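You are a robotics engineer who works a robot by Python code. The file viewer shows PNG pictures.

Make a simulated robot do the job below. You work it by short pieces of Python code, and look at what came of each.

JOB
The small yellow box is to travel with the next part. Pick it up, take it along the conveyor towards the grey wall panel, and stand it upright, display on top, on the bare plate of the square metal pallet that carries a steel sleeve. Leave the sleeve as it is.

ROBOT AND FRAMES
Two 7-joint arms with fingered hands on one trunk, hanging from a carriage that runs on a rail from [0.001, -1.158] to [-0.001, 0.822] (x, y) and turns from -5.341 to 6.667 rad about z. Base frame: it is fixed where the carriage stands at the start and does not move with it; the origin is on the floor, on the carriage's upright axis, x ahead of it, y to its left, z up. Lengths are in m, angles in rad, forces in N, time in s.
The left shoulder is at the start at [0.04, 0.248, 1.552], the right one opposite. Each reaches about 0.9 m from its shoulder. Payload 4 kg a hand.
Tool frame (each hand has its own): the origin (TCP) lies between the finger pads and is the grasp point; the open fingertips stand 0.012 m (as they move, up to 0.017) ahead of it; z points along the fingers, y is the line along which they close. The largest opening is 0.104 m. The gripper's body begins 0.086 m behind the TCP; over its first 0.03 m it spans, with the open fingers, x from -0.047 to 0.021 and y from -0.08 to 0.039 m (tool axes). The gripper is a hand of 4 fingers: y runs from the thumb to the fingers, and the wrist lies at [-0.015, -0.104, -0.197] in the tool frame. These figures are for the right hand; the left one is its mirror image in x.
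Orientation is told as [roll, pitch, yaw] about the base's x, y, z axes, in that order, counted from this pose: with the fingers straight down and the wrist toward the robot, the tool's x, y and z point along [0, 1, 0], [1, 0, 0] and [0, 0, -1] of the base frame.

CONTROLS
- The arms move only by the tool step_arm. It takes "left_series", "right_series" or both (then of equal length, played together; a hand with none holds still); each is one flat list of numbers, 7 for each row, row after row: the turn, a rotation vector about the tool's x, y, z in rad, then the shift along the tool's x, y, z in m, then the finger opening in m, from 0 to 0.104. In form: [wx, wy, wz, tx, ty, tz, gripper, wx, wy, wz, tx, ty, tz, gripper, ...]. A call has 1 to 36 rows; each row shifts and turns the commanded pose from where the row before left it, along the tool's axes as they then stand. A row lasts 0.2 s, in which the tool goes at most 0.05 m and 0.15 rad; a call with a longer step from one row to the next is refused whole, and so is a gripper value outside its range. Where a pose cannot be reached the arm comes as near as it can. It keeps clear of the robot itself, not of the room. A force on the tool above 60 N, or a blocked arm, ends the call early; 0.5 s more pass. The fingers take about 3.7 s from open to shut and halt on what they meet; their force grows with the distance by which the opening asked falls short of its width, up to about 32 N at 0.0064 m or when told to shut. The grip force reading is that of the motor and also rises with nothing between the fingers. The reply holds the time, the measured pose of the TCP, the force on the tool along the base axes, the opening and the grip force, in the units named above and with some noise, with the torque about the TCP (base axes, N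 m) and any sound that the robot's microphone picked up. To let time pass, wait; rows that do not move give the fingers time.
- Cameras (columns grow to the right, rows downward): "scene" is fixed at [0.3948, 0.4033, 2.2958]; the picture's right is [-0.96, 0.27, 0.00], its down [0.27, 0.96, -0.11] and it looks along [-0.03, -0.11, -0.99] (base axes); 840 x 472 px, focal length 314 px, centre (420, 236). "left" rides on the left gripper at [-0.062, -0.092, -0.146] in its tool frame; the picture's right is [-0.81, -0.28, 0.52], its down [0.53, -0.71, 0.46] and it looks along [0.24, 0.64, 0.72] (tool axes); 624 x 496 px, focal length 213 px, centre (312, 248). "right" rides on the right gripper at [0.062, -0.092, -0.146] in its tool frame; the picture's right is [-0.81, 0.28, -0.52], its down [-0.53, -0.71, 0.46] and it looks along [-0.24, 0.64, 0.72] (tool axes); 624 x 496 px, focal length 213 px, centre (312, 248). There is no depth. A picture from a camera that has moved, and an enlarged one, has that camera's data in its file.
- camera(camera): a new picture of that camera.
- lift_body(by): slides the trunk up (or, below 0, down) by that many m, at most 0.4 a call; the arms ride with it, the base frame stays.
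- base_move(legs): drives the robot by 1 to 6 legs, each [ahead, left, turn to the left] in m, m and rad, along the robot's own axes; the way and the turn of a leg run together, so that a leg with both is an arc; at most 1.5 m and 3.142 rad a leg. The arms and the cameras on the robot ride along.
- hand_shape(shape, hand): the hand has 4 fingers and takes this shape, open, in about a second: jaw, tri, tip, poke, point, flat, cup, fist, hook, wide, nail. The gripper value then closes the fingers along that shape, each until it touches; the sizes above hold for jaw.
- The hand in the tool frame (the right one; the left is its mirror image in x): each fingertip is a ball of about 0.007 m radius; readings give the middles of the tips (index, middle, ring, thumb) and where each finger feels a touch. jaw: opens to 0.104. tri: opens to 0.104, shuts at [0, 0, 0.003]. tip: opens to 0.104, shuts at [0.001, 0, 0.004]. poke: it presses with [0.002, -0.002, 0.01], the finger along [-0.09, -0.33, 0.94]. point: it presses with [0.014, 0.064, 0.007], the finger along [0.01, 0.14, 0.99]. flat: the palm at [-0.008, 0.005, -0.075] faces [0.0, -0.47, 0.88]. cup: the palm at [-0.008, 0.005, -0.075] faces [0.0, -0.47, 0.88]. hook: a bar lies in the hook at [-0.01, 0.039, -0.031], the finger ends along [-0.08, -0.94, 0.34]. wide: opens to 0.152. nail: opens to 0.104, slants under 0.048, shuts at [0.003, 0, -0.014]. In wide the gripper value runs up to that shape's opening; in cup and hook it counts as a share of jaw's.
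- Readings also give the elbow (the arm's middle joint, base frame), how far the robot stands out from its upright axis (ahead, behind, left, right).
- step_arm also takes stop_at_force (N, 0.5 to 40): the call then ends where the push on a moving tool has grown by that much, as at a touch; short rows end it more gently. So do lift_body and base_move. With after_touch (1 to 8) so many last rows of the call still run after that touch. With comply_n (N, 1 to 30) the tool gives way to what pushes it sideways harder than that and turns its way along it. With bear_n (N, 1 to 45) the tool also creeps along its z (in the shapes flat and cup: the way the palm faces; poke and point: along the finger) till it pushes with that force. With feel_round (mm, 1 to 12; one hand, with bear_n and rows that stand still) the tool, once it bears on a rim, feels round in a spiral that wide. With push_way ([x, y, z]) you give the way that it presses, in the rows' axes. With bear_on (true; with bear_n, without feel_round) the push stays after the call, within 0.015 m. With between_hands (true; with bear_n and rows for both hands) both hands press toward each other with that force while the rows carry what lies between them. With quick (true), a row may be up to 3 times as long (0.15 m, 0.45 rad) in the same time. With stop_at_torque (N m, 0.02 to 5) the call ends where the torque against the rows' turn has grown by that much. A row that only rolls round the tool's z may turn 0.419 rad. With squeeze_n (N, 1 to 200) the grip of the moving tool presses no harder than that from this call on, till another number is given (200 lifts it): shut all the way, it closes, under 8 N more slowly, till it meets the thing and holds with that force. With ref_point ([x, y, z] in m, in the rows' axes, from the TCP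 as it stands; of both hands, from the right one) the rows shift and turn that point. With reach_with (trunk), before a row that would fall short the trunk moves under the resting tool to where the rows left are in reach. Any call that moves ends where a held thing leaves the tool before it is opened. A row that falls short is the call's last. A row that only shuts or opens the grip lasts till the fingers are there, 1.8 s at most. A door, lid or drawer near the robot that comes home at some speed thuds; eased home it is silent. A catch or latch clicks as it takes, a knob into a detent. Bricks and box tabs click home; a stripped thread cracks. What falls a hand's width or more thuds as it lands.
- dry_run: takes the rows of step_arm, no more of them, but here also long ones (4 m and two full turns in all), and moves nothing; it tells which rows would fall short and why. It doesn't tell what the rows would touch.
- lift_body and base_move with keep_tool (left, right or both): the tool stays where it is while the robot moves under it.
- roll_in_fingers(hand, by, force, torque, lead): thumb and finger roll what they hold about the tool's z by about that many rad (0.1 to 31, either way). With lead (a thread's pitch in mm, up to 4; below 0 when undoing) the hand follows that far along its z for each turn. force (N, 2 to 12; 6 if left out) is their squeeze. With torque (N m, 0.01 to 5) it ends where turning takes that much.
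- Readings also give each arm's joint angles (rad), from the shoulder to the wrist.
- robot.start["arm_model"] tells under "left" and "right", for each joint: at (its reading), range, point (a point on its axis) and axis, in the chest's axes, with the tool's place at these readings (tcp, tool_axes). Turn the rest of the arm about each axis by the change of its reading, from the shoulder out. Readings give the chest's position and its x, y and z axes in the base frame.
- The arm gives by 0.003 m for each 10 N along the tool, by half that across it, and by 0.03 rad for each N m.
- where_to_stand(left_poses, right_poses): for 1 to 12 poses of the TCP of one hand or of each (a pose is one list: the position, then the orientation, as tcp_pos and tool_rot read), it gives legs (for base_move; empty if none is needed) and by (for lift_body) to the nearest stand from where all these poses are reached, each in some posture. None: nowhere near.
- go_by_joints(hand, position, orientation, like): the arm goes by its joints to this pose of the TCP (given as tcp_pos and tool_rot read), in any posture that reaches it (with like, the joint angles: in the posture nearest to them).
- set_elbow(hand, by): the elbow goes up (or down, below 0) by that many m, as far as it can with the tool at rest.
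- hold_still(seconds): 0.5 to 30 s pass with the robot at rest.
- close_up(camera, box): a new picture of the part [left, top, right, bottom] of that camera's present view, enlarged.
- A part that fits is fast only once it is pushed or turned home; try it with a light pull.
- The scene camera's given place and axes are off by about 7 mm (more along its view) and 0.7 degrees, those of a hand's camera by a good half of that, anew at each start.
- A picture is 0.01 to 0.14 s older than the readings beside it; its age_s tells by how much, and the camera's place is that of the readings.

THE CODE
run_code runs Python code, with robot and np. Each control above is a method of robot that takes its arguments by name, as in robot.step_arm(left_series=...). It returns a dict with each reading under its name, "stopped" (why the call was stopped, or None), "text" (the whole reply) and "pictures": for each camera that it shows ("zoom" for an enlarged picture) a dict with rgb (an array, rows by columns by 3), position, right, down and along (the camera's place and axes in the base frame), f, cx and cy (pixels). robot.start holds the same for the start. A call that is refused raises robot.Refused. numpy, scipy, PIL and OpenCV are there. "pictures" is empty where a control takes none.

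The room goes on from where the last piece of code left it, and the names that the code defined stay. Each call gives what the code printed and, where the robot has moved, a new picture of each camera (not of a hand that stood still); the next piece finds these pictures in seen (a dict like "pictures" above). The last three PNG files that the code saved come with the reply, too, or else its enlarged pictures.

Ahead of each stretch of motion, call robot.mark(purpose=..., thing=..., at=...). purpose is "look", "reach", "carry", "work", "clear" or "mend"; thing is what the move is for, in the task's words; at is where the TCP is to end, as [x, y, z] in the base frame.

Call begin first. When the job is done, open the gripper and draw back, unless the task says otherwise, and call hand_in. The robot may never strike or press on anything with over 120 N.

Request:
begin()

```text
The code runs in /workdir/runs/start0.
t: 0.0
left_tcp_pos: [0.3541, 0.3419, 1.2212]
left_tool_rot: [0.0, 0.0, -0.002]
left_force: [1.0, 0.0, 0.3]
left_torque: [0.01, 0.01, 0.0]
left_grip_width: 0.104
left_finger_force: 0.1
left_shape: jaw
left_fingertips: [[-0.0062, 0.0578, 0.0031], [0.0109, 0.0594, 0.0042], [0.0277, 0.0594, 0.0004], [0.0002, -0.0587, 0.0022]]
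left_joint angles: [-0.562, 0.581, 0.349, 2.505, 0.545, -1.323, 0.284]
left_elbow: [-0.0771, 0.4366, 1.3147]
right_tcp_pos: [0.4575, 0.0473, 1.1632]
right_tool_rot: [0.0, 0.0, 0.0]
right_force: [-0.3, 0.7, 1.0]
right_torque: [0.0, 0.01, -0.03]
right_grip_width: 0.1035
right_finger_force: 0.1
right_shape: jaw
right_fingertips: [[0.0063, 0.0581, 0.0032], [-0.0103, 0.0584, 0.0039], [-0.0279, 0.0598, 0.0004], [-0.0001, -0.0591, 0.0024]]
right_joint angles: [0.548, 0.204, -1.112, 1.831, 0.0, -1.606, 1.122]
right_elbow: [0.2187, -0.2864, 1.2839]
trunk travel left (down, up): [-0.674, 0.089]
robot x, y, heading: [-0.005, 0.0019, 0.002]
stands out: [0.533, 0.144, 0.512, 0.353]
chest position: [0.0012, -0.0001, 1.5522]
chest axes: [[1.0, 0.0, 0.0], [0.0, 1.0, 0.0], [0.0, 0.0, 1.0]]
at 0 s; pictures: scene, right, left
```

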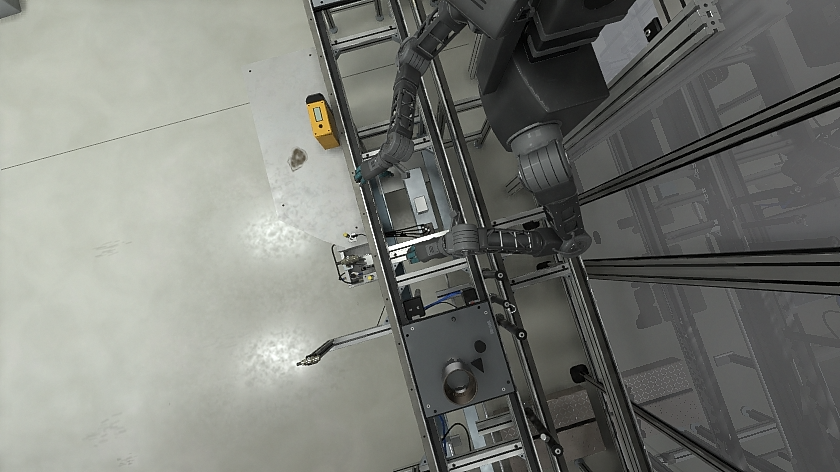

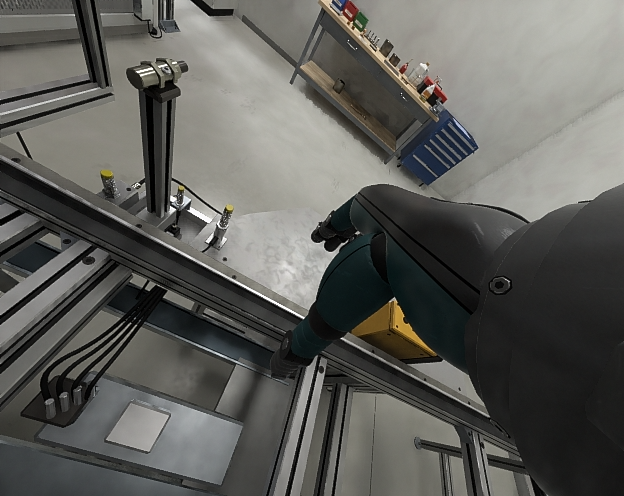

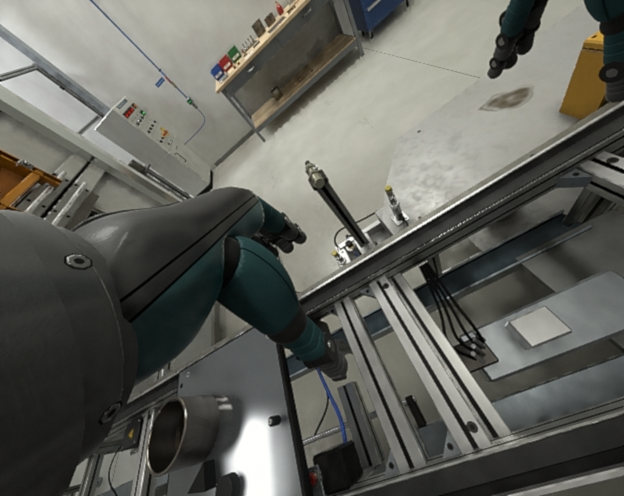

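```python
from PIL import Image
import json
print(robot.start.keys())
for k,v in robot.start['pictures'].items():
    print(k,{a:(b if a!='rgb' else b.shape) for a,b in v.items()})
print(robot.start['arm_model'])
r1=robot.close_up(camera='scene',box=[280,80,380,170])
r2=robot.close_up(camera='scene',box=[390,285,540,435])
print(r1['text'])
for r in (r1,r2):
    for k,v in r['pictures'].items():
        print(k,{a:(b if a!='rgb' else b.shape) for a,b in v.items()})
```

```text
dict_keys(['stopped', 'text', 't', 'left_tcp_pos', 'left_tool_rot', 'left_force', 'left_torque', 'left_grip_width', 'left_finger_force', 'left_shape', 'left_fingertips', 'left_joint angles', 'left_elbow', 'right_tcp_pos', 'right_tool_rot', 'right_force', 'right_torque', 'right_grip_width', 'right_finger_force', 'right_shape', 'right_fingertips', 'right_joint angles', 'right_elbow', 'trunk travel left (down, up)', 'robot x, y, heading', 'stands out', 'chest position', 'chest axes', 'pictures', 'arm_model'])
scene {'position': array([0.3948, 0.4033, 2.2958]), 'right': array([-0.9627,  0.2704,  0.    ]), 'down': array([ 0.2687,  0.9565, -0.114 ]), 'along': array([-0.0308, -0.1098, -0.9935]), 'f': 313.8, 'cx': 420.0, 'cy': 236.0, 'age_s': 0.035, 'rgb': (472, 840, 3)}
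right {'position': array([0.3658, 0.108 , 1.3095]), 'right': array([ 0.2753, -0.8101,  0.5178]), 'down': array([-0.7133, -0.5331, -0.455 ]), 'along': array([ 0.6446, -0.2441, -0.7245]), 'f': 213.1, 'cx': 312.0, 'cy': 248.0, 'age_s': 0.039, 'rgb': (496, 624, 3)}
left {'position': array([0.2622, 0.2792, 1.367 ]), 'right': array([-0.2754, -0.8104, -0.5171]), 'down': array([-0.714 ,  0.5326, -0.4544]), 'along': array([ 0.6437,  0.244 , -0.7254]), 'f': 213.1, 'cx': 312.0, 'cy': 248.0, 'age_s': 0.037, 'rgb': (496, 624, 3)}
{'left': {'at': [-0.56287, 0.58172, 0.34872, 2.5049, 0.54489, -1.32331, 0.28449], 'range': [[-1.15192, 2.96706], [-0.40143, 2.56563], [-2.56563, 2.56563], [0.03491, 2.51327], [-2.86234, 2.86234], [-2.00713, 2.00713], [-3.00197, 3.00197]], 'point': [[0.04, 0.1765, 0.0], [0.04, 0.2483, 0.0], [-0.0034, 0.3018, -0.0688], [-0.0771, 0.4354, -0.2398], [0.037, 0.4219, -0.2202], [0.2499, 0.3568, -0.1331], [0.283, 0.3568, -0.177]], 'axis': [[0.0, -1.0, 0.0], [0.8457, 0.0, -0.5336], [0.4458, -0.5495, 0.7066], [0.0134, -0.7852, -0.6191], [-0.8906, 0.2721, -0.3644], [-0.2241, -0.9598, -0.1689], [-0.6018, 0.0, 0.7986]], 'slides': [False, False, False, False, False, False, False], 'tcp': [0.3544, 0.3418, -0.3303], 'tool_axes': [[0.0, 1.0, -0.0001], [1.0, 0.0, 0.0], [0.0, -0.0001, -1.0]]}, 'right': {'at': [0.54716, 0.20368, -1.11247, 1.83155, 0.00087, -1.60588, 1.1226], 'range': [[-1.15192, 2.96706], [-0.40143, 2.56563], [-2.56563, 2.56563], [0.03491, 2.51327], [-2.86234, 2.86234], [-2.00713, 2.00713], [-3.00197, 3.00197]], 'point': [[0.04, -0.1765, 0.0], [0.04, -0.2483, 0.0], [0.0896, -0.268, -0.0814], [0.2199, -0.2869, -0.269], [0.2753, -0.1846, -0.2608], [0.353, 0.0307, -0.1919], [0.3861, 0.0307, -0.2358]], 'axis': [[0.0, -1.0, 0.0], [-0.854, 0.0, -0.5203], [0.5096, -0.2022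, -0.8363], [0.7193, -0.4333, 0.543], [0.3249, 0.9007, 0.2885], [0.7198, -0.4333, 0.5424], [0.6018, -0.0001, -0.7987]], 'slides': [False, False, False, False, False, False, False], 'tcp': [0.4574, 0.0457, -0.3891], 'tool_axes': [[0.0001, 1.0, -0.0001], [1.0, -0.0001, -0.0001], [-0.0001, -0.0001, -1.0]]}}
5.24 times; it has an f, cx and cy of its own
zoom {'position': array([0.3948, 0.4033, 2.2958]), 'right': array([-0.9627,  0.2704,  0.    ]), 'down': array([ 0.2687,  0.9565, -0.114 ]), 'along': array([-0.0308, -0.1098, -0.9935]), 'f': 1645.5, 'cx': 892.0, 'cy': 818.1, 'age_s': 0.035, 'rgb': (472, 840, 3)}
zoom {'position': array([0.3948, 0.4033, 2.2958]), 'right': array([-0.9627,  0.2704,  0.    ]), 'down': array([ 0.2687,  0.9565, -0.114 ]), 'along': array([-0.0308, -0.1098, -0.9935]), 'f': 987.3, 'cx': 278.4, 'cy': -154.2, 'age_s': 0.035, 'rgb': (472, 840, 3)}
at 0 s; pictures: 002_zoom.png, 003_zoom.png
```

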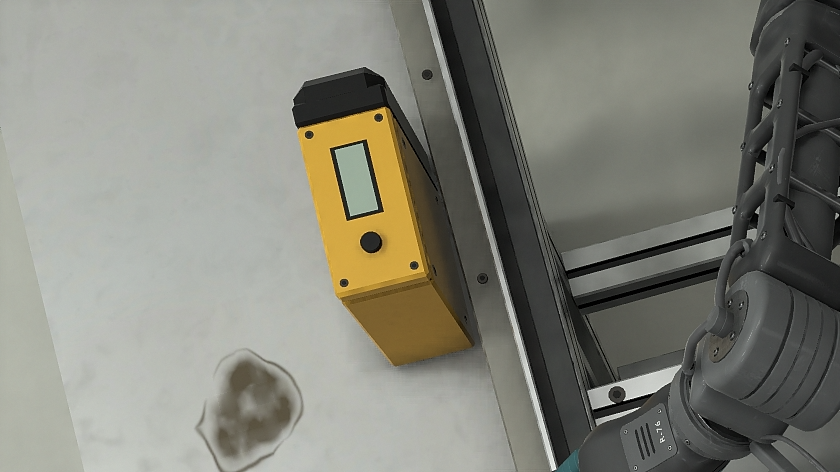

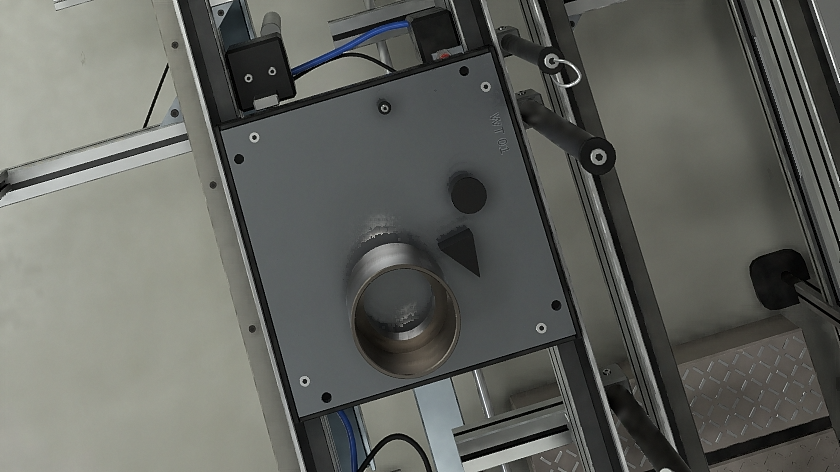

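```python
Z={}
Z['sb']=r1['pictures']['zoom'];Z['sp']=r2['pictures']['zoom']
Z['lb']=robot.close_up(camera='left',box=[504,10,624,140])['pictures']['zoom']
Z['rb']=robot.close_up(camera='right',box=[335,280,465,385])['pictures']['zoom']
Z['lp']=robot.close_up(camera='left',box=[120,320,340,496])['pictures']['zoom']
for k in ('lb','rb','lp'): print(k,{a:(b if a!='rgb' else b.shape) for a,b in Z[k].items()})
```

```text
lb {'position': array([0.2622, 0.2792, 1.367 ]), 'right': array([-0.2754, -0.8104, -0.5171]), 'down': array([-0.714 ,  0.5326, -0.4544]), 'along': array([ 0.6437,  0.244 , -0.7254]), 'f': 813.1, 'cx': -566.4, 'cy': 908.1, 'age_s': 0.037, 'rgb': (496, 624, 3)}
rb {'position': array([0.3658, 0.108 , 1.3095]), 'right': array([ 0.2753, -0.8101,  0.5178]), 'down': array([-0.7133, -0.5331, -0.455 ]), 'along': array([ 0.6446, -0.2441, -0.7245]), 'f': 1006.7, 'cx': -103.7, 'cy': -151.2, 'age_s': 0.039, 'rgb': (496, 624, 3)}
lp {'position': array([0.2622, 0.2792, 1.367 ]), 'right': array([-0.2754, -0.8104, -0.5171]), 'down': array([-0.714 ,  0.5326, -0.4544]), 'along': array([ 0.6437,  0.244 , -0.7254]), 'f': 600.6, 'cx': 543.1, 'cy': -202.9, 'age_s': 0.037, 'rgb': (496, 624, 3)}
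at 0 s; pictures: 004_zoom.png, 005_zoom.png, 006_zoom.png
```

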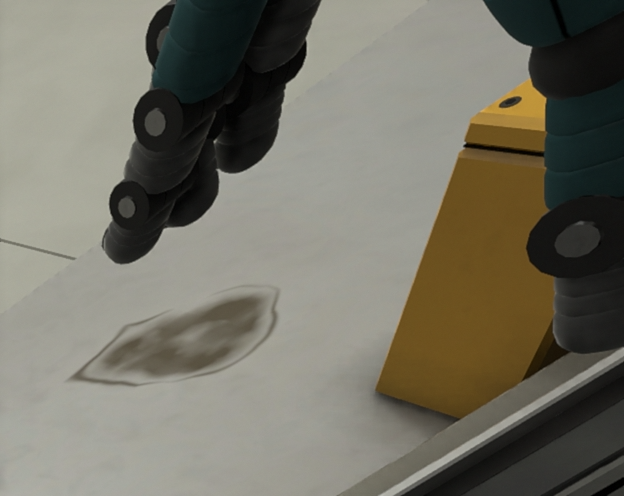

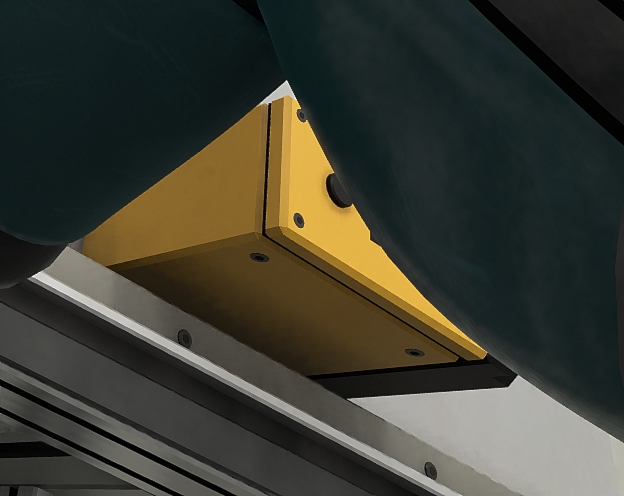

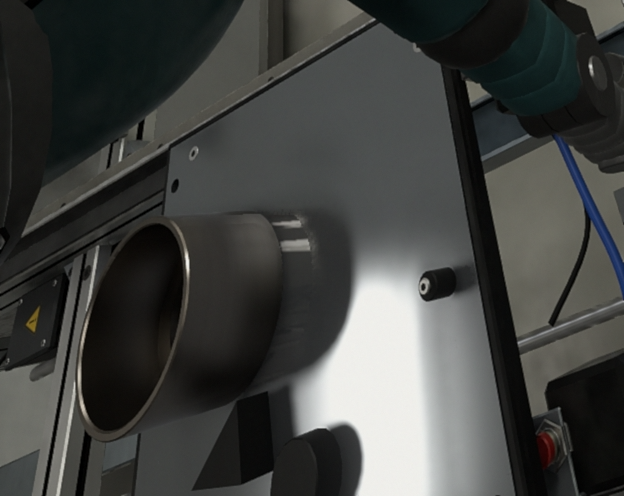

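```python
def ray(p,u,v):
    d=np.array(p['along'])+np.array(p['right'])*(u-p['cx'])/p['f']+np.array(p['down'])*(v-p['cy'])/p['f']
    return np.array(p['position'],float),d/np.linalg.norm(d)
def tri(*obs):
    A=np.zeros((3,3));b=np.zeros(3);rs=[]
    for p,u,v in obs:
        o,d=ray(p,u,v);M=np.eye(3)-np.outer(d,d);A+=M;b+=M@o;rs.append((o,d))
    x=np.linalg.solve(A,b)
    return x.round(4),[round(float(np.linalg.norm(np.cross(x-o,d))),4) for o,d in rs]
def onz(p,u,v,z):
    o,d=ray(p,u,v);return (o+d*(z-o[2])/d[2]).round(4)
def proj(p,X):
    d=np.array(X)-np.array(p['position']);z=d@np.array(p['along'])
    return np.array([p['cx']+p['f']*(d@np.array(p['right']))/z,p['cy']+p['f']*(d@np.array(p['down']))/z])
print('screw far+y',tri((Z['sb'],344,283),(Z['rb'],301,115),(Z['lb'],510,102)))
print(tri((Z['sb'],344,283),(Z['rb'],301,115)),tri((Z['sb'],344,283),(Z['lb'],510,102)),tri((Z['rb'],301,115),(Z['lb'],510,102)))
print('screw near+y',tri((Z['sb'],414,265),(Z['rb'],298,220)))
print('bottom far+y',tri((Z['sb'],393,366),(Z['lb'],376,390)))
print('rail screw',tri((Z['sb'],482,278),(Z['rb'],184,338)),tri((Z['sb'],427,74),(Z['rb'],431,470)))
print('pallet pin',tri((Z['sp'],384,108),(Z['lp'],425,286)))
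print('pallet screw',tri((Z['sp'],305,381),(Z['lp'],193,153)))
print('pallet hole',tri((Z['sp'],326,398),(Z['lp'],175,186)))
print('pallet corner',tri((Z['sp'],300,418),(Z['lp'],169,146)))
```

```text
screw far+y (array([ 0.6851, -0.3054,  0.9514]), [0.0105, 0.0102, 0.0032])
(array([ 0.6866, -0.3097,  0.9446]), [0.0101, 0.0101]) (array([ 0.6824, -0.308 ,  0.9557]), [0.0058, 0.0058]) (array([ 0.6331, -0.229 ,  1.0077]), [0.0011, 0.0011])
screw near+y (array([ 0.6262, -0.3133,  0.9392]), [0.0094, 0.0094])
bottom far+y (array([ 0.6918, -0.3019,  0.7918]), [0.0067, 0.0067])
rail screw (array([ 0.5872, -0.3436,  0.8279]), [0.0095, 0.0095]) (array([ 0.5882, -0.5534,  0.8323]), [0.0085, 0.0085])
pallet pin (array([0.312 , 0.6313, 0.9487]), [0.0007, 0.0007])
pallet screw (array([0.5099, 0.9468, 0.9182]), [0.0011, 0.0011])
pallet hole (array([0.4887, 0.9761, 0.9154]), [0.0016, 0.0016])
pallet corner (array([0.53  , 0.988 , 0.9202]), [0.0004, 0.0004])
at 0 s; pictures: none, as the robot has not moved
```

```python
Z['s1']=robot.close_up(camera='scene',box=[280,215,460,375])['pictures']['zoom']
Z['s2']=robot.close_up(camera='scene',box=[330,140,470,220])['pictures']['zoom']
Z['s3']=robot.close_up(camera='scene',box=[320,215,460,295])['pictures']['zoom']
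```

```text
at 0 s; pictures: 007_zoom.png, 008_zoom.png, 009_zoom.png
```

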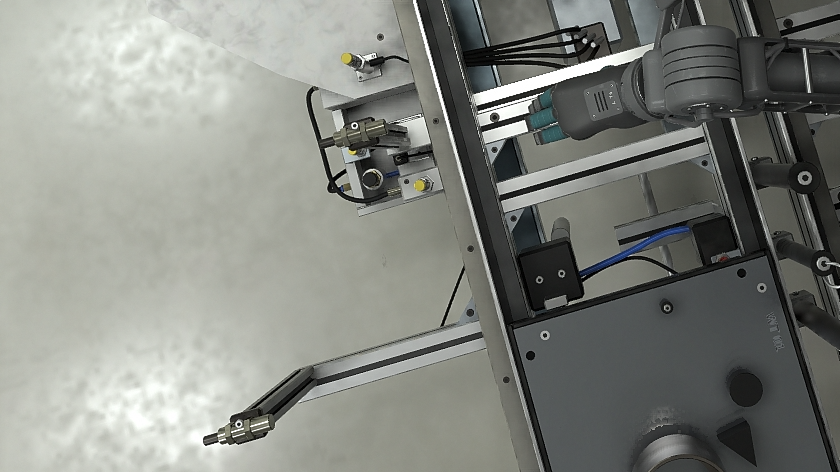

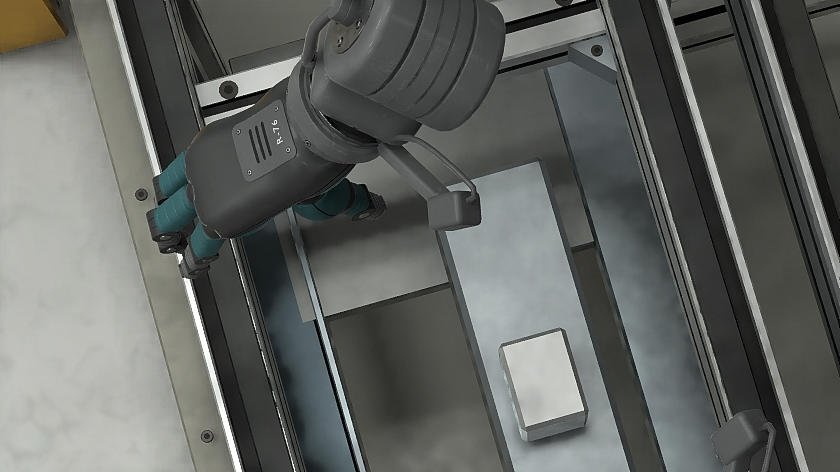

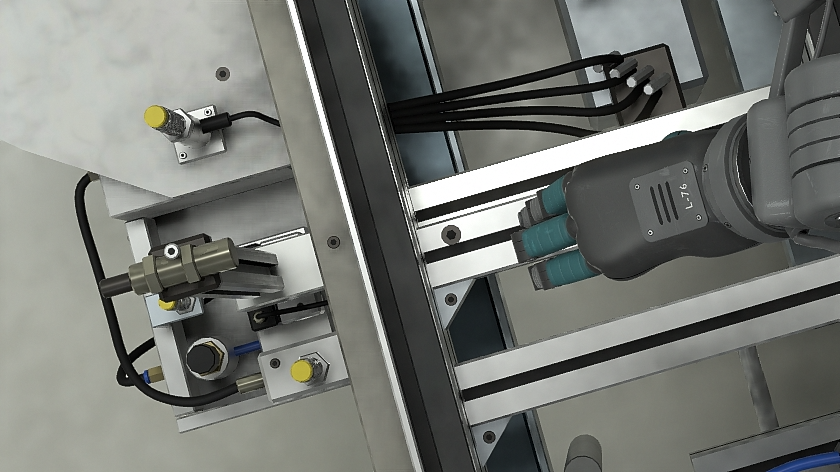

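```python
Z['r1']=robot.close_up(camera='right',box=[60,50,320,290])['pictures']['zoom']
Z['r2']=robot.close_up(camera='right',box=[10,300,260,496])['pictures']['zoom']
Z['l1']=robot.close_up(camera='left',box=[280,130,480,300])['pictures']['zoom']
```

```text
at 0 s; pictures: 010_zoom.png, 011_zoom.png, 012_zoom.png
```

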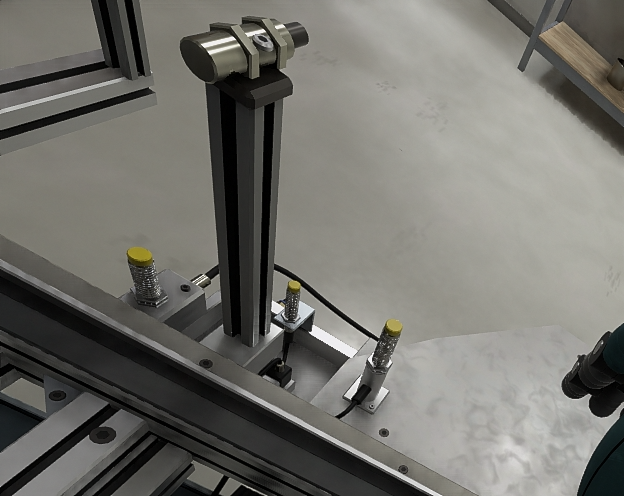

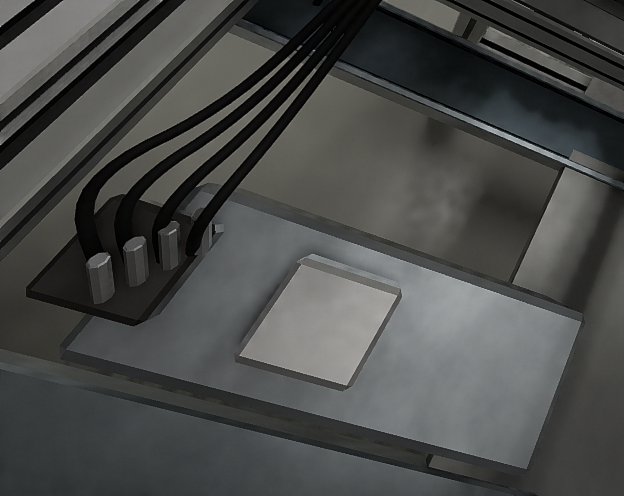

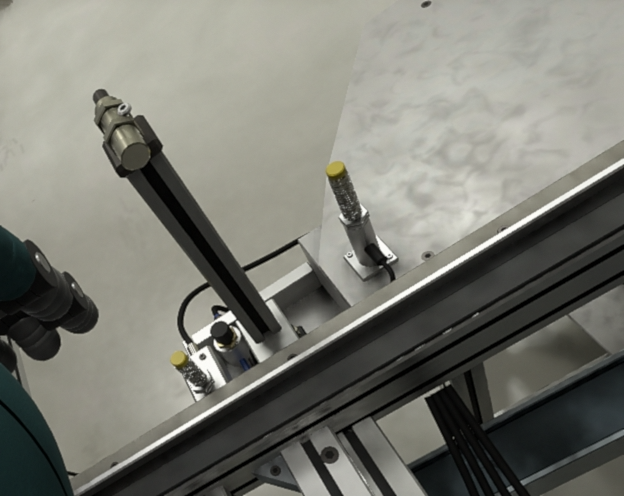

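```python
Z['l2']=robot.close_up(camera='left',box=[430,250,624,440])['pictures']['zoom']
Z['l3']=robot.close_up(camera='left',box=[0,20,260,230])['pictures']['zoom']
Z['s4']=robot.close_up(camera='scene',box=[380,250,780,472])['pictures']['zoom']
```

```text
at 0 s; pictures: 013_zoom.png, 014_zoom.png, 015_zoom.png
```

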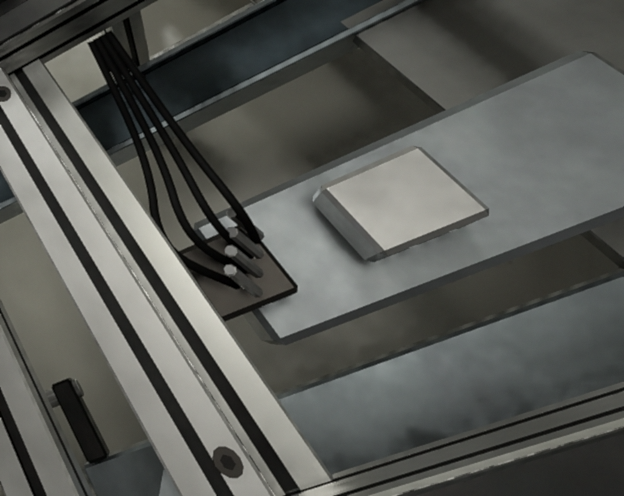

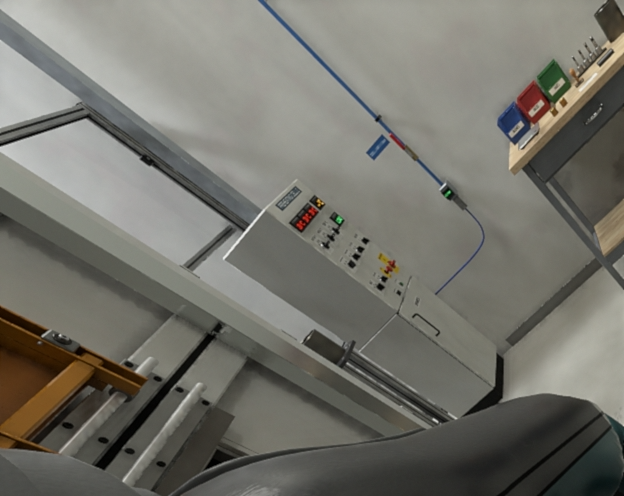

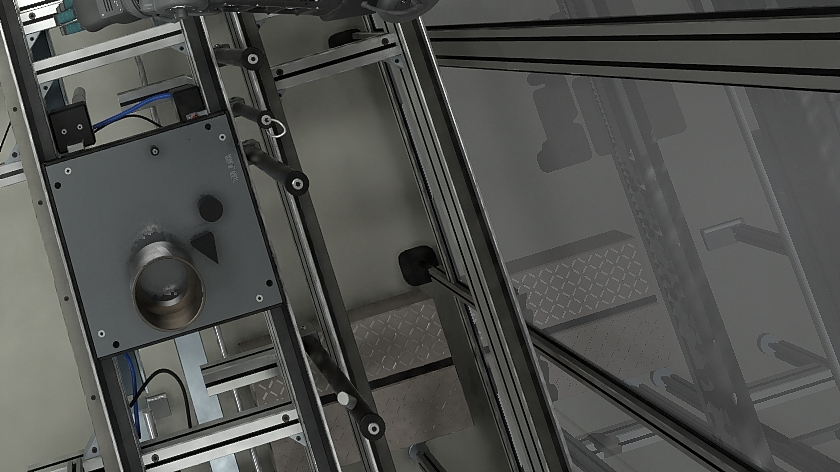

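```python
from scipy.optimize import least_squares
from scipy.spatial.transform import Rotation as Rot
def camof(k): return {'s':0,'r':1,'l':2}[k[0]]
def corr(k,c):
    p=Z[k];i=camof(k);q=c[6*i:6*i+6]
    R=np.array([p['right'],p['down'],p['along']]).T
    R2=R@Rot.from_rotvec(q[:3]).as_matrix()
    return dict(position=np.array(p['position'])+R@q[3:],right=R2[:,0],down=R2[:,1],along=R2[:,2],f=p['f'],cx=p['cx'],cy=p['cy'])
OB={
'sens':[('s3',171,251),('r1',263,42),('l1',124,108)],
'capA':[('s3',155,116),('r1',394,325),('l1',336,167)],
'capB':[('s3',302,371),('r1',139,254),('l1',179,358)],
'tscrew':[('s3',222,73),('r1',384,432),('l1',427,255)],
'rail0':[('s3',333,242),('r1',205,363),('l1',292,357)],
'rail1':[('s2',207,436),('r1',403,469),('l1',502,231)],
'rail3':[('sb',482,278),('rb',184,338)],
'rail4':[('sb',427,74),('rb',431,470)],
'cross':[('s3',451,234),('r1',102,435),('l1',329,454)],
'gus':[('s3',451,299),('r1',57,396),('l1',275,470)],
'w1':[('s2',504,346),('r2',397,294),('l2',418,149)],
'w2':[('s2',560,331),('r2',346,386),('l2',486,210)],
'w3':[('s2',584,409),('r2',241,355),('l2',384,250)],
'w4':[('s2',526,427),('r2',301,263),('l2',326,188)],
'bs_fp':[('sb',344,283),('rb',301,115),('lb',510,102)],
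'bs_np':[('sb',414,265),('rb',298,220)],
'bbot':[('sb',393,366),('lb',376,390)],
'pin':[('sp',384,108),('lp',425,286)],
'pscrew':[('sp',305,381),('lp',193,153)],
'phole':[('sp',326,398),('lp',175,186)],
}
KN=[('lb',125,243,[0.5156,0.0536,1.160],6),('s2',376,205,[0.3984,0.0472,1.1608],6)]
def BA(OB,KN,extra=None):
    names=list(OB)
    X0=np.array([tri(*[(Z[k],u,v) for k,u,v in OB[n]])[0] for n in names])
    def res(x):
        c=x[:18];X=dict(zip(names,x[18:].reshape(-1,3)));r=[]
        C={k:corr(k,c) for k in Z}
        for n in names:
            for k,u,v in OB[n]:
                s=max(1.5,Z[k]['f']*0.002) if k[0]!='s' else 1.5
                r+=list((proj(C[k],X[n])-[u,v])/s)
        for k,u,v,P,s in KN: r+=list((proj(C[k],P)-[u,v])/s)
        sg=np.array([0.008]*3+[0.005,0.005,0.01]+([0.005]*3+[0.003]*3)*2)
        r+=list(c/sg)
        for a in ('rail1','rail3','rail4'):
            r+=[(X[a][2]-X['rail0'][2])/0.001,(X[a][0]-X['rail0'][0])/0.003]
        r+=[(X['bs_fp'][2]-X['bs_np'][2])/0.001,(X['pscrew'][2]-X['phole'][2])/0.001,(X['tscrew'][2]-X['bbot'][2])/0.002]
        if extra: r+=extra(X,C)
        return np.array(r)
    s=least_squares(res,np.r_[np.zeros(18),X0.ravel()],loss='soft_l1')
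    X=dict(zip(names,s.x[18:].reshape(-1,3)));c=s.x[:18]
    cov=np.linalg.inv(s.jac.T@s.jac);sd=np.sqrt(np.diag(cov))[18:].reshape(-1,3)
    C={k:corr(k,c) for k in Z}
    for i,n in enumerate(names): print(n,X[n].round(4),sd[i].round(4),[ (proj(C[k],X[n])-[u,v]).round(1).tolist() for k,u,v in OB[n]])
    for k,u,v,P,s_ in KN: print(k,(proj(C[k],P)-[u,v]).round(1))
    print(c.reshape(3,6).round(4))
    return c,X,C
c,X,C=BA(OB,KN)
zt=X['bs_fp'][2]
for n,uv in dict(fp=(337,297),np_=(431,277),nm=(388,107),fm=(298,128),blk1=(293,100),blk2=(384,78),blk3=(304,81),blk4=(365,67),knob=(371,242),s1=(309,134),s2=(379,117)).items(): print(n,onz(C['sb'],*uv,zt))
zb=X['bbot'][2]
print(onz(C['sb'],393,366,zb),onz(C['sb'],473,346,zb))
zp=X['pscrew'][2]
for n,uv in dict(a=(221,129),b=(492,52),c=(577,336),d=(300,418),s1=(254,137),s2=(486,87),s3=(541,328),s4=(305,381),pinbase=(384,105),cyl=(466,190),sl=(398,290)).items(): print(n,onz(C['sp'],*uv,zp))
```

```text
sens [0.6364 0.2928 1.1329] [0.0039 0.002  0.003 ] [[0.1, -0.2], [0.2, 0.0], [-0.4, 0.2]]
capA [0.6629 0.1756 0.9441] [0.0044 0.0022 0.005 ] [[-0.0, -0.9], [0.1, 0.2], [-1.2, 0.4]]
capB [0.6148 0.3832 0.897 ] [0.0041 0.0028 0.0055] [[-0.5, -0.5], [-0.3, 0.6], [-1.0, 0.1]]
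tscrew [0.631  0.1332 0.8002] [0.0043 0.0025 0.0067] [[0.1, 0.5], [0.1, -0.2], [0.5, -0.2]]
rail0 [0.572  0.2945 0.8624] [0.0037 0.0023 0.0055] [[-0.2, 0.2], [0.9, -0.3], [-0.3, 0.5]]
rail1 [0.5723 0.0935 0.8624] [0.0037 0.0026 0.0056] [[0.1, 0.9], [-0.4, -0.1], [0.9, -0.8]]
rail3 [ 0.5738 -0.3105  0.8624] [0.0038 0.0063 0.0056] [[0.4, 0.2], [0.3, 0.1]]
rail4 [ 0.5744 -0.5127  0.8626] [0.004  0.0085 0.0056] [[0.0, -0.1], [-0.4, 0.5]]
cross [0.4839 0.3119 0.8408] [0.0032 0.0024 0.0062] [[0.2, -0.0], [0.1, -0.3], [0.1, 0.1]]
gus [0.498  0.3604 0.8334] [0.0033 0.0027 0.0062] [[-0.0, -0.1], [0.1, -0.3], [0.2, 0.3]]
w1 [0.3246 0.0554 0.7176] [0.0028 0.0032 0.009 ] [[-1.5, 0.9], [0.1, 1.4], [-0.0, -0.1]]
w2 [0.2723 0.0556 0.7196] [0.0028 0.0031 0.0087] [[0.8, -0.6], [-0.1, -0.5], [-0.0, -0.1]]
w3 [0.2722 0.1271 0.7161] [0.0028 0.0026 0.0085] [[-0.5, 0.6], [-0.2, -0.3], [0.8, 0.2]]
w4 [0.3248 0.1284 0.7188] [0.0028 0.0026 0.0086] [[-0.8, -0.1], [-0.2, 0.3], [-0.1, 0.2]]
bs_fp [ 0.6742 -0.2896  0.9602] [0.0045 0.006  0.0048] [[0.1, -0.4], [-0.1, -0.3], [-0.0, 0.2]]
bs_np [ 0.6137 -0.2885  0.9601] [0.004  0.006  0.0048] [[0.2, 0.0], [0.3, -0.2]]
bbot [ 0.6831 -0.282   0.8002] [0.0049 0.0063 0.0067] [[0.3, -0.7], [-0.4, 0.0]]
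pin [0.3113 0.6498 0.9291] [0.0029 0.0055 0.0062] [[1.0, -0.0], [-0.0, -0.4]]
pscrew [0.5137 0.9685 0.9039] [0.0043 0.0084 0.0063] [[0.2, 0.3], [0.5, -0.0]]
phole [0.4913 0.9966 0.9038] [0.0043 0.0087 0.0063] [[1.1, -0.2], [-0.4, -0.8]]
lb [2.8 0.7]
s2 [-3.6  5. ]
[[-0.0117  0.0007  0.0016  0.0028 -0.0006  0.0051]
 [-0.0072  0.0053  0.0083  0.0034 -0.0002  0.0013]
 [-0.0032  0.0015  0.0023 -0.0006  0.002   0.0004]]
fp [ 0.6829 -0.279   0.9602]
np_ [ 0.6026 -0.2745  0.9602]
nm [ 0.6011 -0.4303  0.9602]
fm [ 0.6791 -0.4329  0.9602]
blk1 [ 0.6773 -0.4584  0.9602]
blk2 [ 0.598  -0.4565  0.9602]
blk3 [ 0.6643 -0.4724  0.9602]
blk4 [ 0.6112 -0.4705  0.9602]
knob [ 0.6438 -0.318   0.9602]
s1 [ 0.6714 -0.4252  0.9602]
s2 [ 0.6106 -0.4237  0.9602]
[ 0.6835 -0.2814  0.8002] [ 0.6066 -0.2799  0.8002]
a [0.5343 0.6201 0.9039]
b [0.1461 0.6219 0.9039]
c [0.1464 1.0121 0.9039]
d [0.5332 1.0113 0.9039]
s1 [0.4937 0.6428 0.9039]
s2 [0.168  0.665  0.9039]
s3 [0.1899 0.9891 0.9039]
s4 [0.5139 0.968  0.9039]
pinbase [0.3101 0.65   0.9039]
cyl [0.2346 0.7893 0.9039]
sl [0.361  0.8897 0.9039]
at 0 s; pictures: none, as the robot has not moved
```

```python
import cv2
def ortho(cam,rgb,z,x0,x1,y0,y1,s=1500):
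    xs=np.arange(x1,x0,-1/s);ys=np.arange(y0,y1,1/s)
    XX,YY=np.meshgrid(xs,ys);P=np.stack([XX,YY,np.full_like(XX,z)],-1)-cam['position']
    d=P@cam['along'];u=cam['cx']+cam['f']*(P@cam['right'])/d;v=cam['cy']+cam['f']*(P@cam['down'])/d
    im=cv2.remap(np.ascontiguousarray(rgb),u.astype('f'),v.astype('f'),cv2.INTER_CUBIC)
    im=np.clip(255*(im/255.)**0.7,0,255).astype('uint8')
    for x in np.arange(np.ceil(x0*20)/20,x1,0.05):
        i=int((x1-x)*s);cv2.line(im,(i,0),(i,12),(255,0,0),1);cv2.putText(im,'%.2f'%x,(i-14,26),0,0.4,(255,0,0))
        for y in np.arange(np.ceil(y0*20)/20,y1,0.05): cv2.circle(im,(i,int((y-y0)*s)),1,(255,0,0),-1)
    for y in np.arange(np.ceil(y0*20)/20,y1,0.05):
        j=int((y-y0)*s);cv2.putText(im,'%.2f'%y,(2,j+4),0,0.4,(255,0,0))
    return im
Image.fromarray(ortho(C['sp'],Z['sp']['rgb'],zp,0.0,0.6,0.56,1.06)).save('o1.png')
Z['sb2']=robot.close_up(camera='scene',box=[295,88,350,155])['pictures']['zoom']
im=Z['sb2']['rgb'][:,220:620];im=np.clip(255*(im/255.)**0.55,0,255).astype('uint8')
Image.fromarray(im).resize((800,944),Image.BICUBIC).save('o2.png')
# sleeve rim
for z in (0.98,1.0,1.02,1.04):
    a=np.array([onz(C['sp'],u,v,z) for u,v in [(352,321),(460,321),(406,265),(406,377)]])
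    b=np.array([onz(C['lp'],u,v,z) for u,v in [(160,219),(188,270),(170,365),(105,440),(77,375),(103,275)]])
    def circ(p):
        A=np.c_[2*p[:,:2],np.ones(len(p))];s=np.linalg.lstsq(A,(p[:,:2]**2).sum(1),rcond=None)[0];return s[:2].round(4),round(np.sqrt(s[2]+s[0]**2+s[1]**2),4)
    print(z,circ(a),circ(b))
# rods
for k,b,t in (('sp',(528,103),(598,157)),('sp',(505,40),(552,61)),('s4',(240,105),(267,120)),('s4',(312,345),(373,427)),('s4',(222,53),(252,58))):
    B=onz(C[k],*b,0.88)
    zs=np.arange(0.9,1.6,0.005);e=[np.linalg.norm(onz(C[k],*t,z)[:2]-B[:2]) for z in zs];print('rod',B,zs[np.argmin(e)].round(3),round(min(e),4))
print(robot.where_to_stand(right_poses=[[0.643,-0.36,0.925,0,0,0],[0.643,-0.36,1.1,0,0,0]])['text'])
print(robot.where_to_stand(right_poses=[[0.45,0.74,1.03,0,0,0],[0.45,0.74,1.2,0,0,0]])['text'])
print(robot.where_to_stand(right_poses=[[0.41,0.735,1.03,0,0,1.57],[0.41,0.735,1.2,0,0,1.57]])['text'])
print(robot.where_to_stand(right_poses=[[0.42,0.735,1.03,0,0,0.8],[0.42,0.735,1.2,0,0,0.8]])['text'])
```

```text
0.98 (array([0.3635, 0.9017]), np.float64(0.0684)) (array([0.3657, 0.9175]), np.float64(0.0699))
1.0 (array([0.364 , 0.8941]), np.float64(0.0674)) (array([0.3603, 0.8845]), np.float64(0.0662))
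1.02 (array([0.3644, 0.8865]), np.float64(0.0664)) (array([0.3549, 0.8515]), np.float64(0.0627))
1.04 (array([0.3648, 0.8788]), np.float64(0.0653)) (array([0.3494, 0.8186]), np.float64(0.059))
rod [0.114  0.7065 0.88  ] 1.2 0.0095
rod [0.1194 0.6147 0.88  ] 1.12 0.0021
rod [0.1091 0.6154 0.88  ] 1.095 0.0075
rod [0.1103 1.1155 0.88  ] 1.165 0.0021
rod [0.1138 0.5008 0.88  ] 1.135 0.0054
legs: []
by: -0.3
legs: [[-0.0007, 0.6011, 0.0]]
by: -0.1
legs: [[-0.0006, 0.5261, 0.0]]
by: -0.2
legs: [[-0.0006, 0.5261, 0.0]]
by: -0.1
at 0 s; pictures: scene, o1.png, o2.png
```

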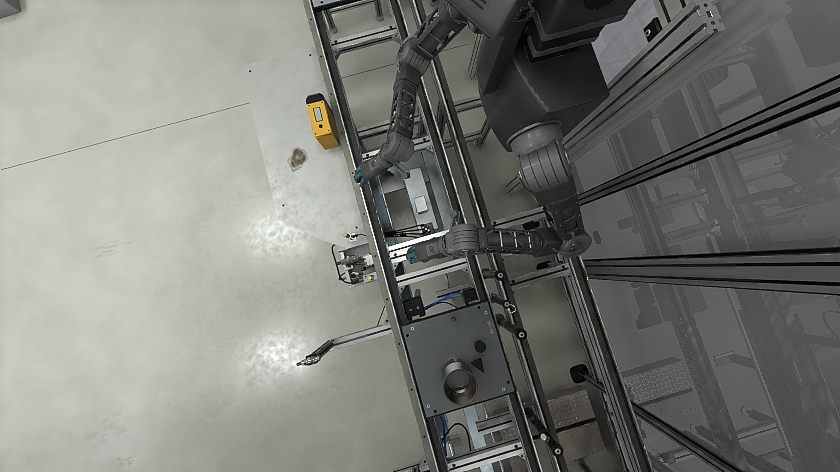

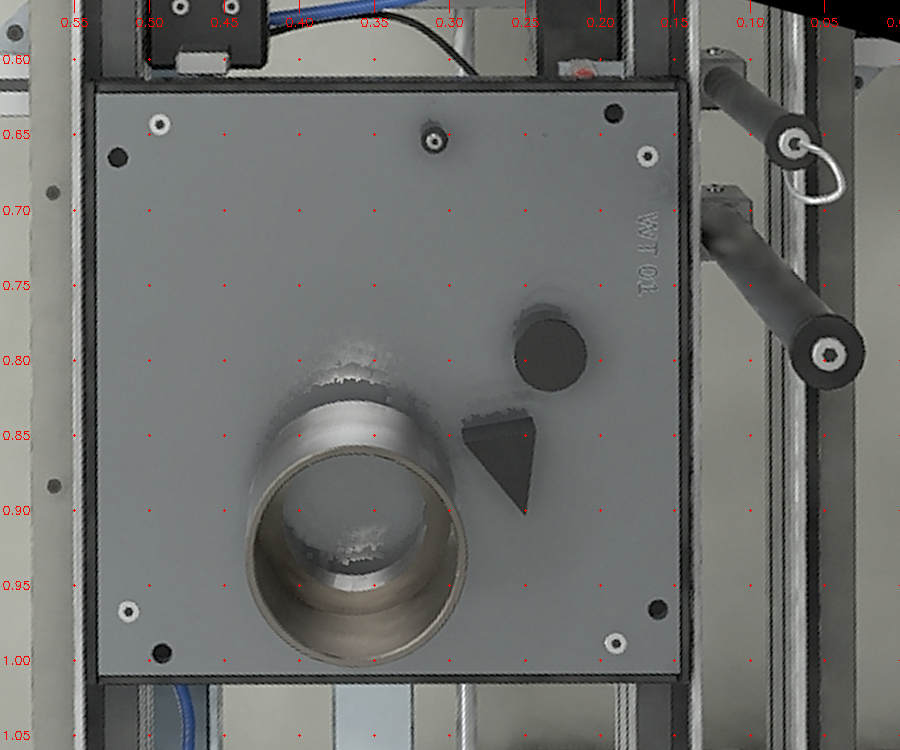

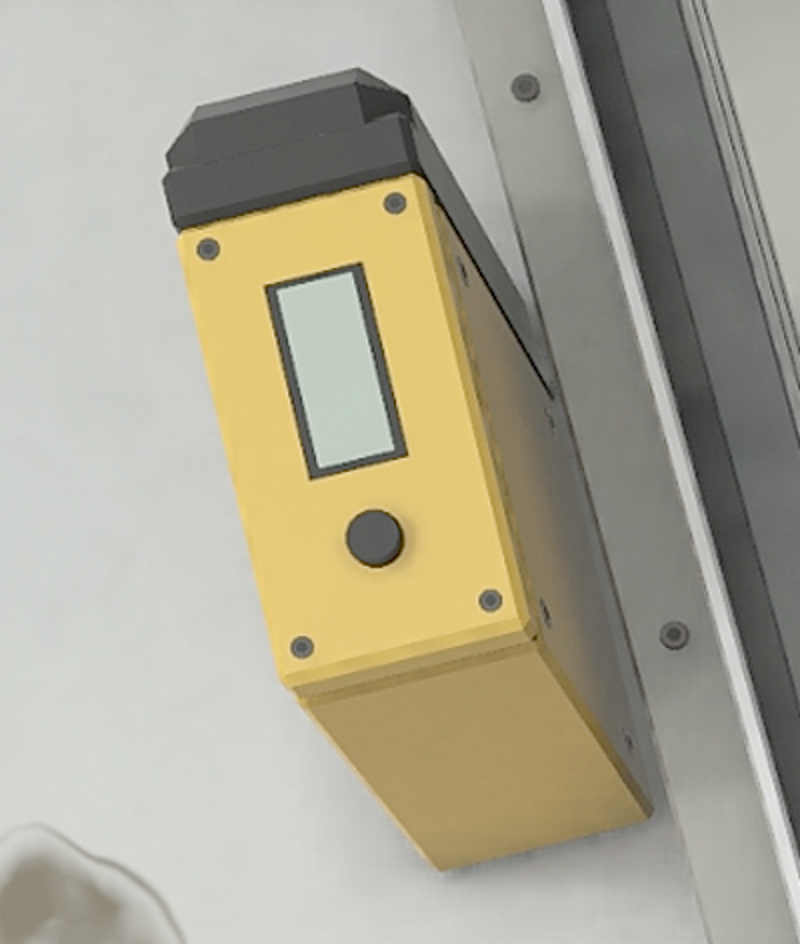

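```python
R0=np.array([[0,1,0],[1,0,0],[0,0,-1.]]).T
def Rof(rpy): return Rot.from_euler('xyz',rpy).as_matrix()@R0
def rows_from(p0,Ra,wps):
    out=[];p=np.array(p0,float);R=Ra
    for P,Rn,g in wps:
        w=Rot.from_matrix(R.T@Rn).as_rotvec();t=R.T@(np.array(P)-p)
        out+=list(w)+list(t)+[g];p=np.array(P,float);R=Rn
    return [float(a) for a in out]
st=robot.start
p0=st['right_tcp_pos'];Ra=Rof(st['right_tool_rot'])
d=robot.dry_run(right_series=rows_from(p0,Ra,[([0.643,-0.36,1.05],R0,0.104),([0.643,-0.36,1.0],R0,0.104),([0.643,-0.36,0.96],R0,0.104),([0.643,-0.36,0.925],R0,0.104)]))
print(d['text'])
AM=st['arm_model']
def fk(h,q):
    m=AM[h];T=np.eye(4);pts=[]
    for i in range(7):
        a=np.array(m['axis'][i]);a/=np.linalg.norm(a);p=np.array(m['point'][i])
        pts.append((T@np.r_[p,1])[:3])
        R=Rot.from_rotvec(a*(q[i]-m['at'][i])).as_matrix();M=np.eye(4);M[:3,:3]=R;M[:3,3]=p-R@p;T=T@M
    return (T@np.r_[m['tcp'],1])[:3],T[:3,:3]@np.array(m['tool_axes']).T,np.array(pts)
def ik(h,P,R,chest,q0):
    m=AM[h];lo,hi=np.array(m['range']).T
    def f(q):
        p,Rr,_=fk(h,q);return np.r_[(p+chest-P)*100,Rot.from_matrix(Rr.T@R).as_rotvec()*30,(q-q0)*0.1]
    s=least_squares(f,np.clip(q0,lo+1e-4,hi-1e-4),bounds=(lo,hi));p,Rr,pts=fk(h,s.x)
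    return s.x.round(2),round(np.linalg.norm(p+chest-P),4),(pts[3]+chest).round(3)
q0=np.array(st['right_joint angles'])
for dz in (0,-0.05,-0.1,-0.15,-0.2,-0.3):
    print(dz,ik('right',np.array([0.643,-0.36,0.925]),R0,np.array([0,0,1.552+dz]),q0))
for yb in (0.55,0.65,0.75,0.82):
  for yaw in (0,0.8,1.57):
    print(yb,yaw,ik('right',np.array([0.43,0.735,1.03]),Rof([0,0,yaw]),np.array([0,yb,1.552]),q0))
```

```text
every row is in reach
right fingertips at the last pose, as now bent (base frame): [[0.701, -0.356, 0.922], [0.702, -0.373, 0.921], [0.702, -0.39, 0.925], [0.584, -0.362, 0.923]]
0 (array([ 0.68,  0.38, -0.8 ,  0.5 ,  0.89, -0.37, -0.02]), np.float64(0.0001), array([ 0.25 , -0.349,  1.324]))
-0.05 (array([ 0.64,  0.57, -0.91,  0.87,  0.74, -0.51,  0.32]), np.float64(0.0), array([ 0.226, -0.403,  1.284]))
-0.1 (array([ 0.62,  0.67, -0.86,  1.08,  0.69, -0.65,  0.39]), np.float64(0.0), array([ 0.213, -0.431,  1.245]))
-0.15 (array([ 0.61,  0.73, -0.79,  1.24,  0.69, -0.78,  0.41]), np.float64(0.0), array([ 0.204, -0.449,  1.205]))
-0.2 (array([ 0.61,  0.78, -0.71,  1.37,  0.7 , -0.9 ,  0.41]), np.float64(0.0), array([ 0.199, -0.461,  1.163]))
-0.3 (array([ 0.64,  0.81, -0.56,  1.53,  0.73, -1.14,  0.38]), np.float64(0.0), array([ 0.202, -0.471,  1.078]))
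0.55 0 (array([ 0.51, -0.2 , -1.3 ,  1.15, -0.19, -1.31,  1.35]), np.float64(0.0), array([0.199, 0.395, 1.283]))
0.55 0.8 (array([ 0.61,  0.01, -1.34,  1.29,  0.28, -0.89,  0.55]), np.float64(0.0), array([0.233, 0.33 , 1.291]))
0.55 1.57 (array([ 0.58, -0.1 , -1.04,  1.06,  0.89, -0.97, -0.8 ]), np.float64(0.0), array([0.227, 0.36 , 1.292]))
0.65 0 (array([ 0.44,  0.11, -1.25,  1.5 , -0.16, -1.34,  1.29]), np.float64(0.0), array([0.188, 0.397, 1.262]))
0.65 0.8 (array([ 0.6 ,  0.3 , -1.34,  1.56,  0.34, -0.87,  0.53]), np.float64(0.0), array([0.225, 0.334, 1.293]))
0.65 1.57 (array([ 0.51,  0.18, -1.01,  1.35,  0.98, -1.02, -0.83]), np.float64(0.0), array([0.213, 0.37 , 1.277]))
0.75 0 (array([ 0.38,  0.38, -1.18,  1.74, -0.11, -1.29,  1.24]), np.float64(0.0), array([0.167, 0.407, 1.267]))
0.75 0.8 (array([ 0.59,  0.58, -1.33,  1.73,  0.44, -0.78,  0.48]), np.float64(0.0), array([0.206, 0.349, 1.317]))
0.75 1.57 (array([ 0.42,  0.39, -0.89,  1.51,  1.08, -1.08, -0.95]), np.float64(0.0), array([0.183, 0.4  , 1.277]))
0.82 0 (array([ 0.34,  0.57, -1.13,  1.85, -0.06, -1.21,  1.22]), np.float64(0.0), array([0.148, 0.42 , 1.284]))
0.82 0.8 (array([ 0.6 ,  0.76, -1.33,  1.8 ,  0.53, -0.68,  0.42]), np.float64(0.0), array([0.189, 0.369, 1.345]))
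0.82 1.57 (array([ 0.33,  0.5 , -0.76,  1.57,  1.15, -1.13, -1.07]), np.float64(0.0), array([0.157, 0.434, 1.28 ]))
at 0 s; pictures: scene
```

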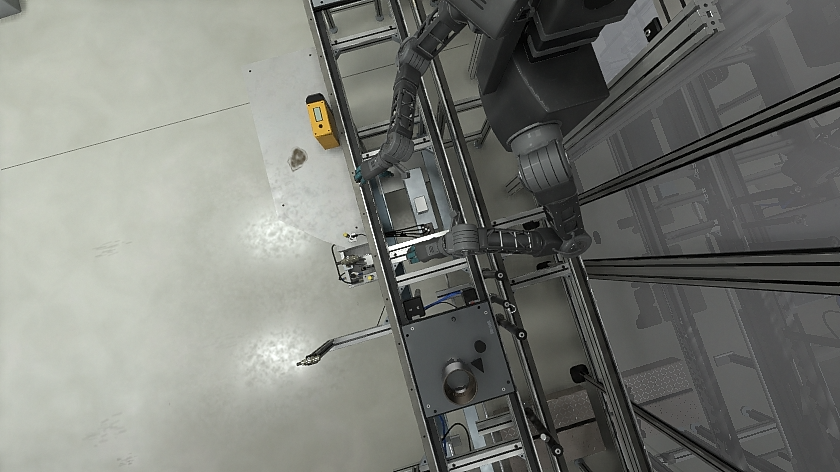

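```python
from scipy.spatial.transform import Slerp
def bez(ctrl,n=400):
    t=np.linspace(0,1,n)[:,None];P=[np.array(a,float)[None]*np.ones_like(t) for a in ctrl]
    while len(P)>1: P=[(1-t)*a+t*b for a,b in zip(P,P[1:])]
    return P[0]
def plan(ctrl,Ra,Rb,g,vmax=0.045,n=None,gb=None):
    B=bez(ctrl);s=np.r_[0,np.cumsum(np.linalg.norm(np.diff(B,axis=0),axis=1))];L=s[-1]
    ang=Rot.from_matrix(Ra.T@Rb).magnitude()
    for m in range(n or 2,37):
        k=np.arange(m)+0.5;v=np.minimum(1,np.minimum(k,m-k)/2.5);v/=v.sum()
        if v.max()*L<=vmax and v.max()*ang<=0.14: break
    u=np.clip(np.cumsum(v),0,1);sl=Slerp([0,1],Rot.from_matrix([Ra,Rb]))
    return [(np.array([np.interp(a*L,s,B[:,i]) for i in range(3)]),sl(a).as_matrix(),g if gb is None else g+(gb-g)*a) for a in u]
def show(r):
    print('stopped',r['stopped'])
    for k in r:
        if k.startswith('right_') or k in('t','left_tcp_pos','left_elbow','robot x, y, heading','chest position','sound','sounds'): print(' ',k,r[k])
pc=np.array([0.4574,0.0457,1.1631]);Rc=R0.copy()
Rg=Rof([0,0,-0.022]);pre=np.array([0.6425,-0.364,1.02])
wp=plan([pc,[0.6425,-0.364,1.16],pre],Rc,Rg,0.104)
ser=rows_from(pc,Rc,wp);print(len(wp),robot.dry_run(right_series=ser)['text'])
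robot.mark(purpose='reach',thing='small yellow box',at=[0.6425,-0.364,0.925])
r=robot.step_arm(right_series=ser);pc=pre.copy();Rc=Rg.copy();print(r['text'])
```

```text
14 every row is in reach
right fingertips at the last pose, as now bent (base frame): [[0.7, -0.359, 1.017], [0.701, -0.376, 1.016], [0.701, -0.393, 1.02], [0.583, -0.363, 1.018]]
t: 3.3
left_tcp_pos: [0.3541, 0.3419, 1.2212]
left_tool_rot: [0.0, 0.0, -0.002]
left_force: [-0.6, -0.4, -0.3]
left_torque: [0.02, 0.01, 0.05]
left_grip_width: 0.104
left_finger_force: 0.0
left_shape: jaw
left_fingertips: [[-0.0062, 0.0578, 0.0031], [0.0109, 0.0594, 0.0042], [0.0277, 0.0594, 0.0004], [0.0002, -0.0587, 0.0022]]
left_joint angles: [-0.562, 0.581, 0.349, 2.505, 0.545, -1.323, 0.284]
left_elbow: [-0.0771, 0.4366, 1.3147]
right_tcp_pos: [0.6411, -0.3648, 1.0196]
right_tool_rot: [0.001, 0.0, -0.024]
right_force: [0.1, 0.6, -0.4]
right_torque: [0.0, 0.02, 0.01]
right_grip_width: 0.1035
right_finger_force: 0.0
right_shape: jaw
right_fingertips: [[0.0063, 0.0581, 0.0032], [-0.0103, 0.0584, 0.0039], [-0.0279, 0.0598, 0.0004], [-0.0001, -0.0591, 0.0024]]
right_joint angles: [0.586, 0.648, -0.792, 1.073, 0.653, -0.658, 0.391]
right_elbow: [0.2093, -0.4259, 1.3388]
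right joints allow a turn about the tool's z of: [1.571, -0.873]
trunk travel left (down, up): [-0.674, 0.089]
robot x, y, heading: [-0.005, 0.0019, 0.002]
stands out: [0.718, 0.144, 0.512, 0.506]
chest position: [0.0012, -0.0001, 1.552]
chest axes: [[1.0, 0.0, 0.0], [0.0, 1.0, 0.0], [0.0, 0.0, 1.0]]
at 3 s; pictures: scene, right
```

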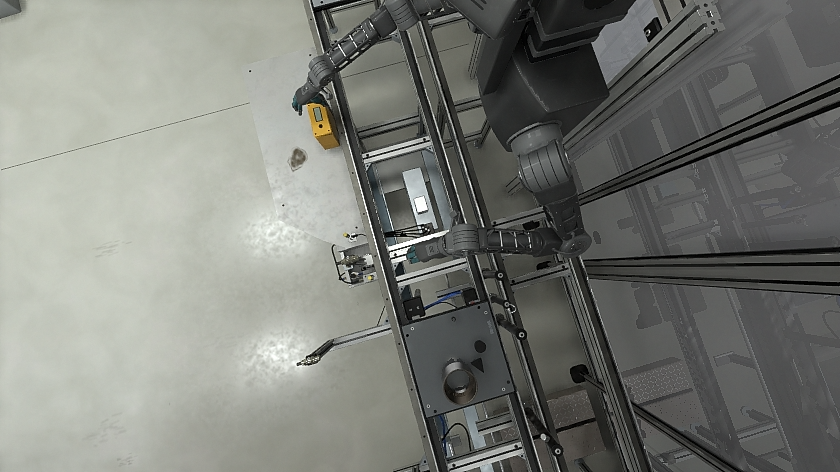

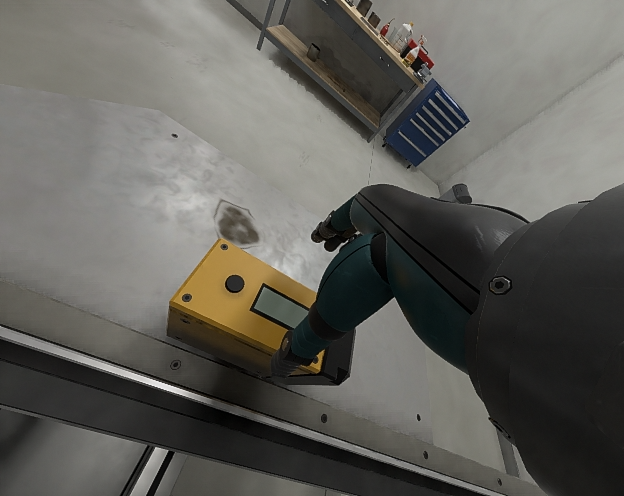

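```python
Z['r3']=robot.close_up(camera='right',box=[150,225,370,430])['pictures']['zoom']
Z['s5']=robot.close_up(camera='scene',box=[270,70,370,160])['pictures']['zoom']
cc=corr('r3',c)
for n in ('bs_fp','bs_np','rail3','rail4'): print(n,proj(cc,X[n]).round(1))
```

```text
bs_fp [234.7  52.5]
bs_np [148.5 173.3]
rail3 [119.2 333. ]
rail4 [472.8 462. ]
at 3 s; pictures: 027_zoom.png, 028_zoom.png
```

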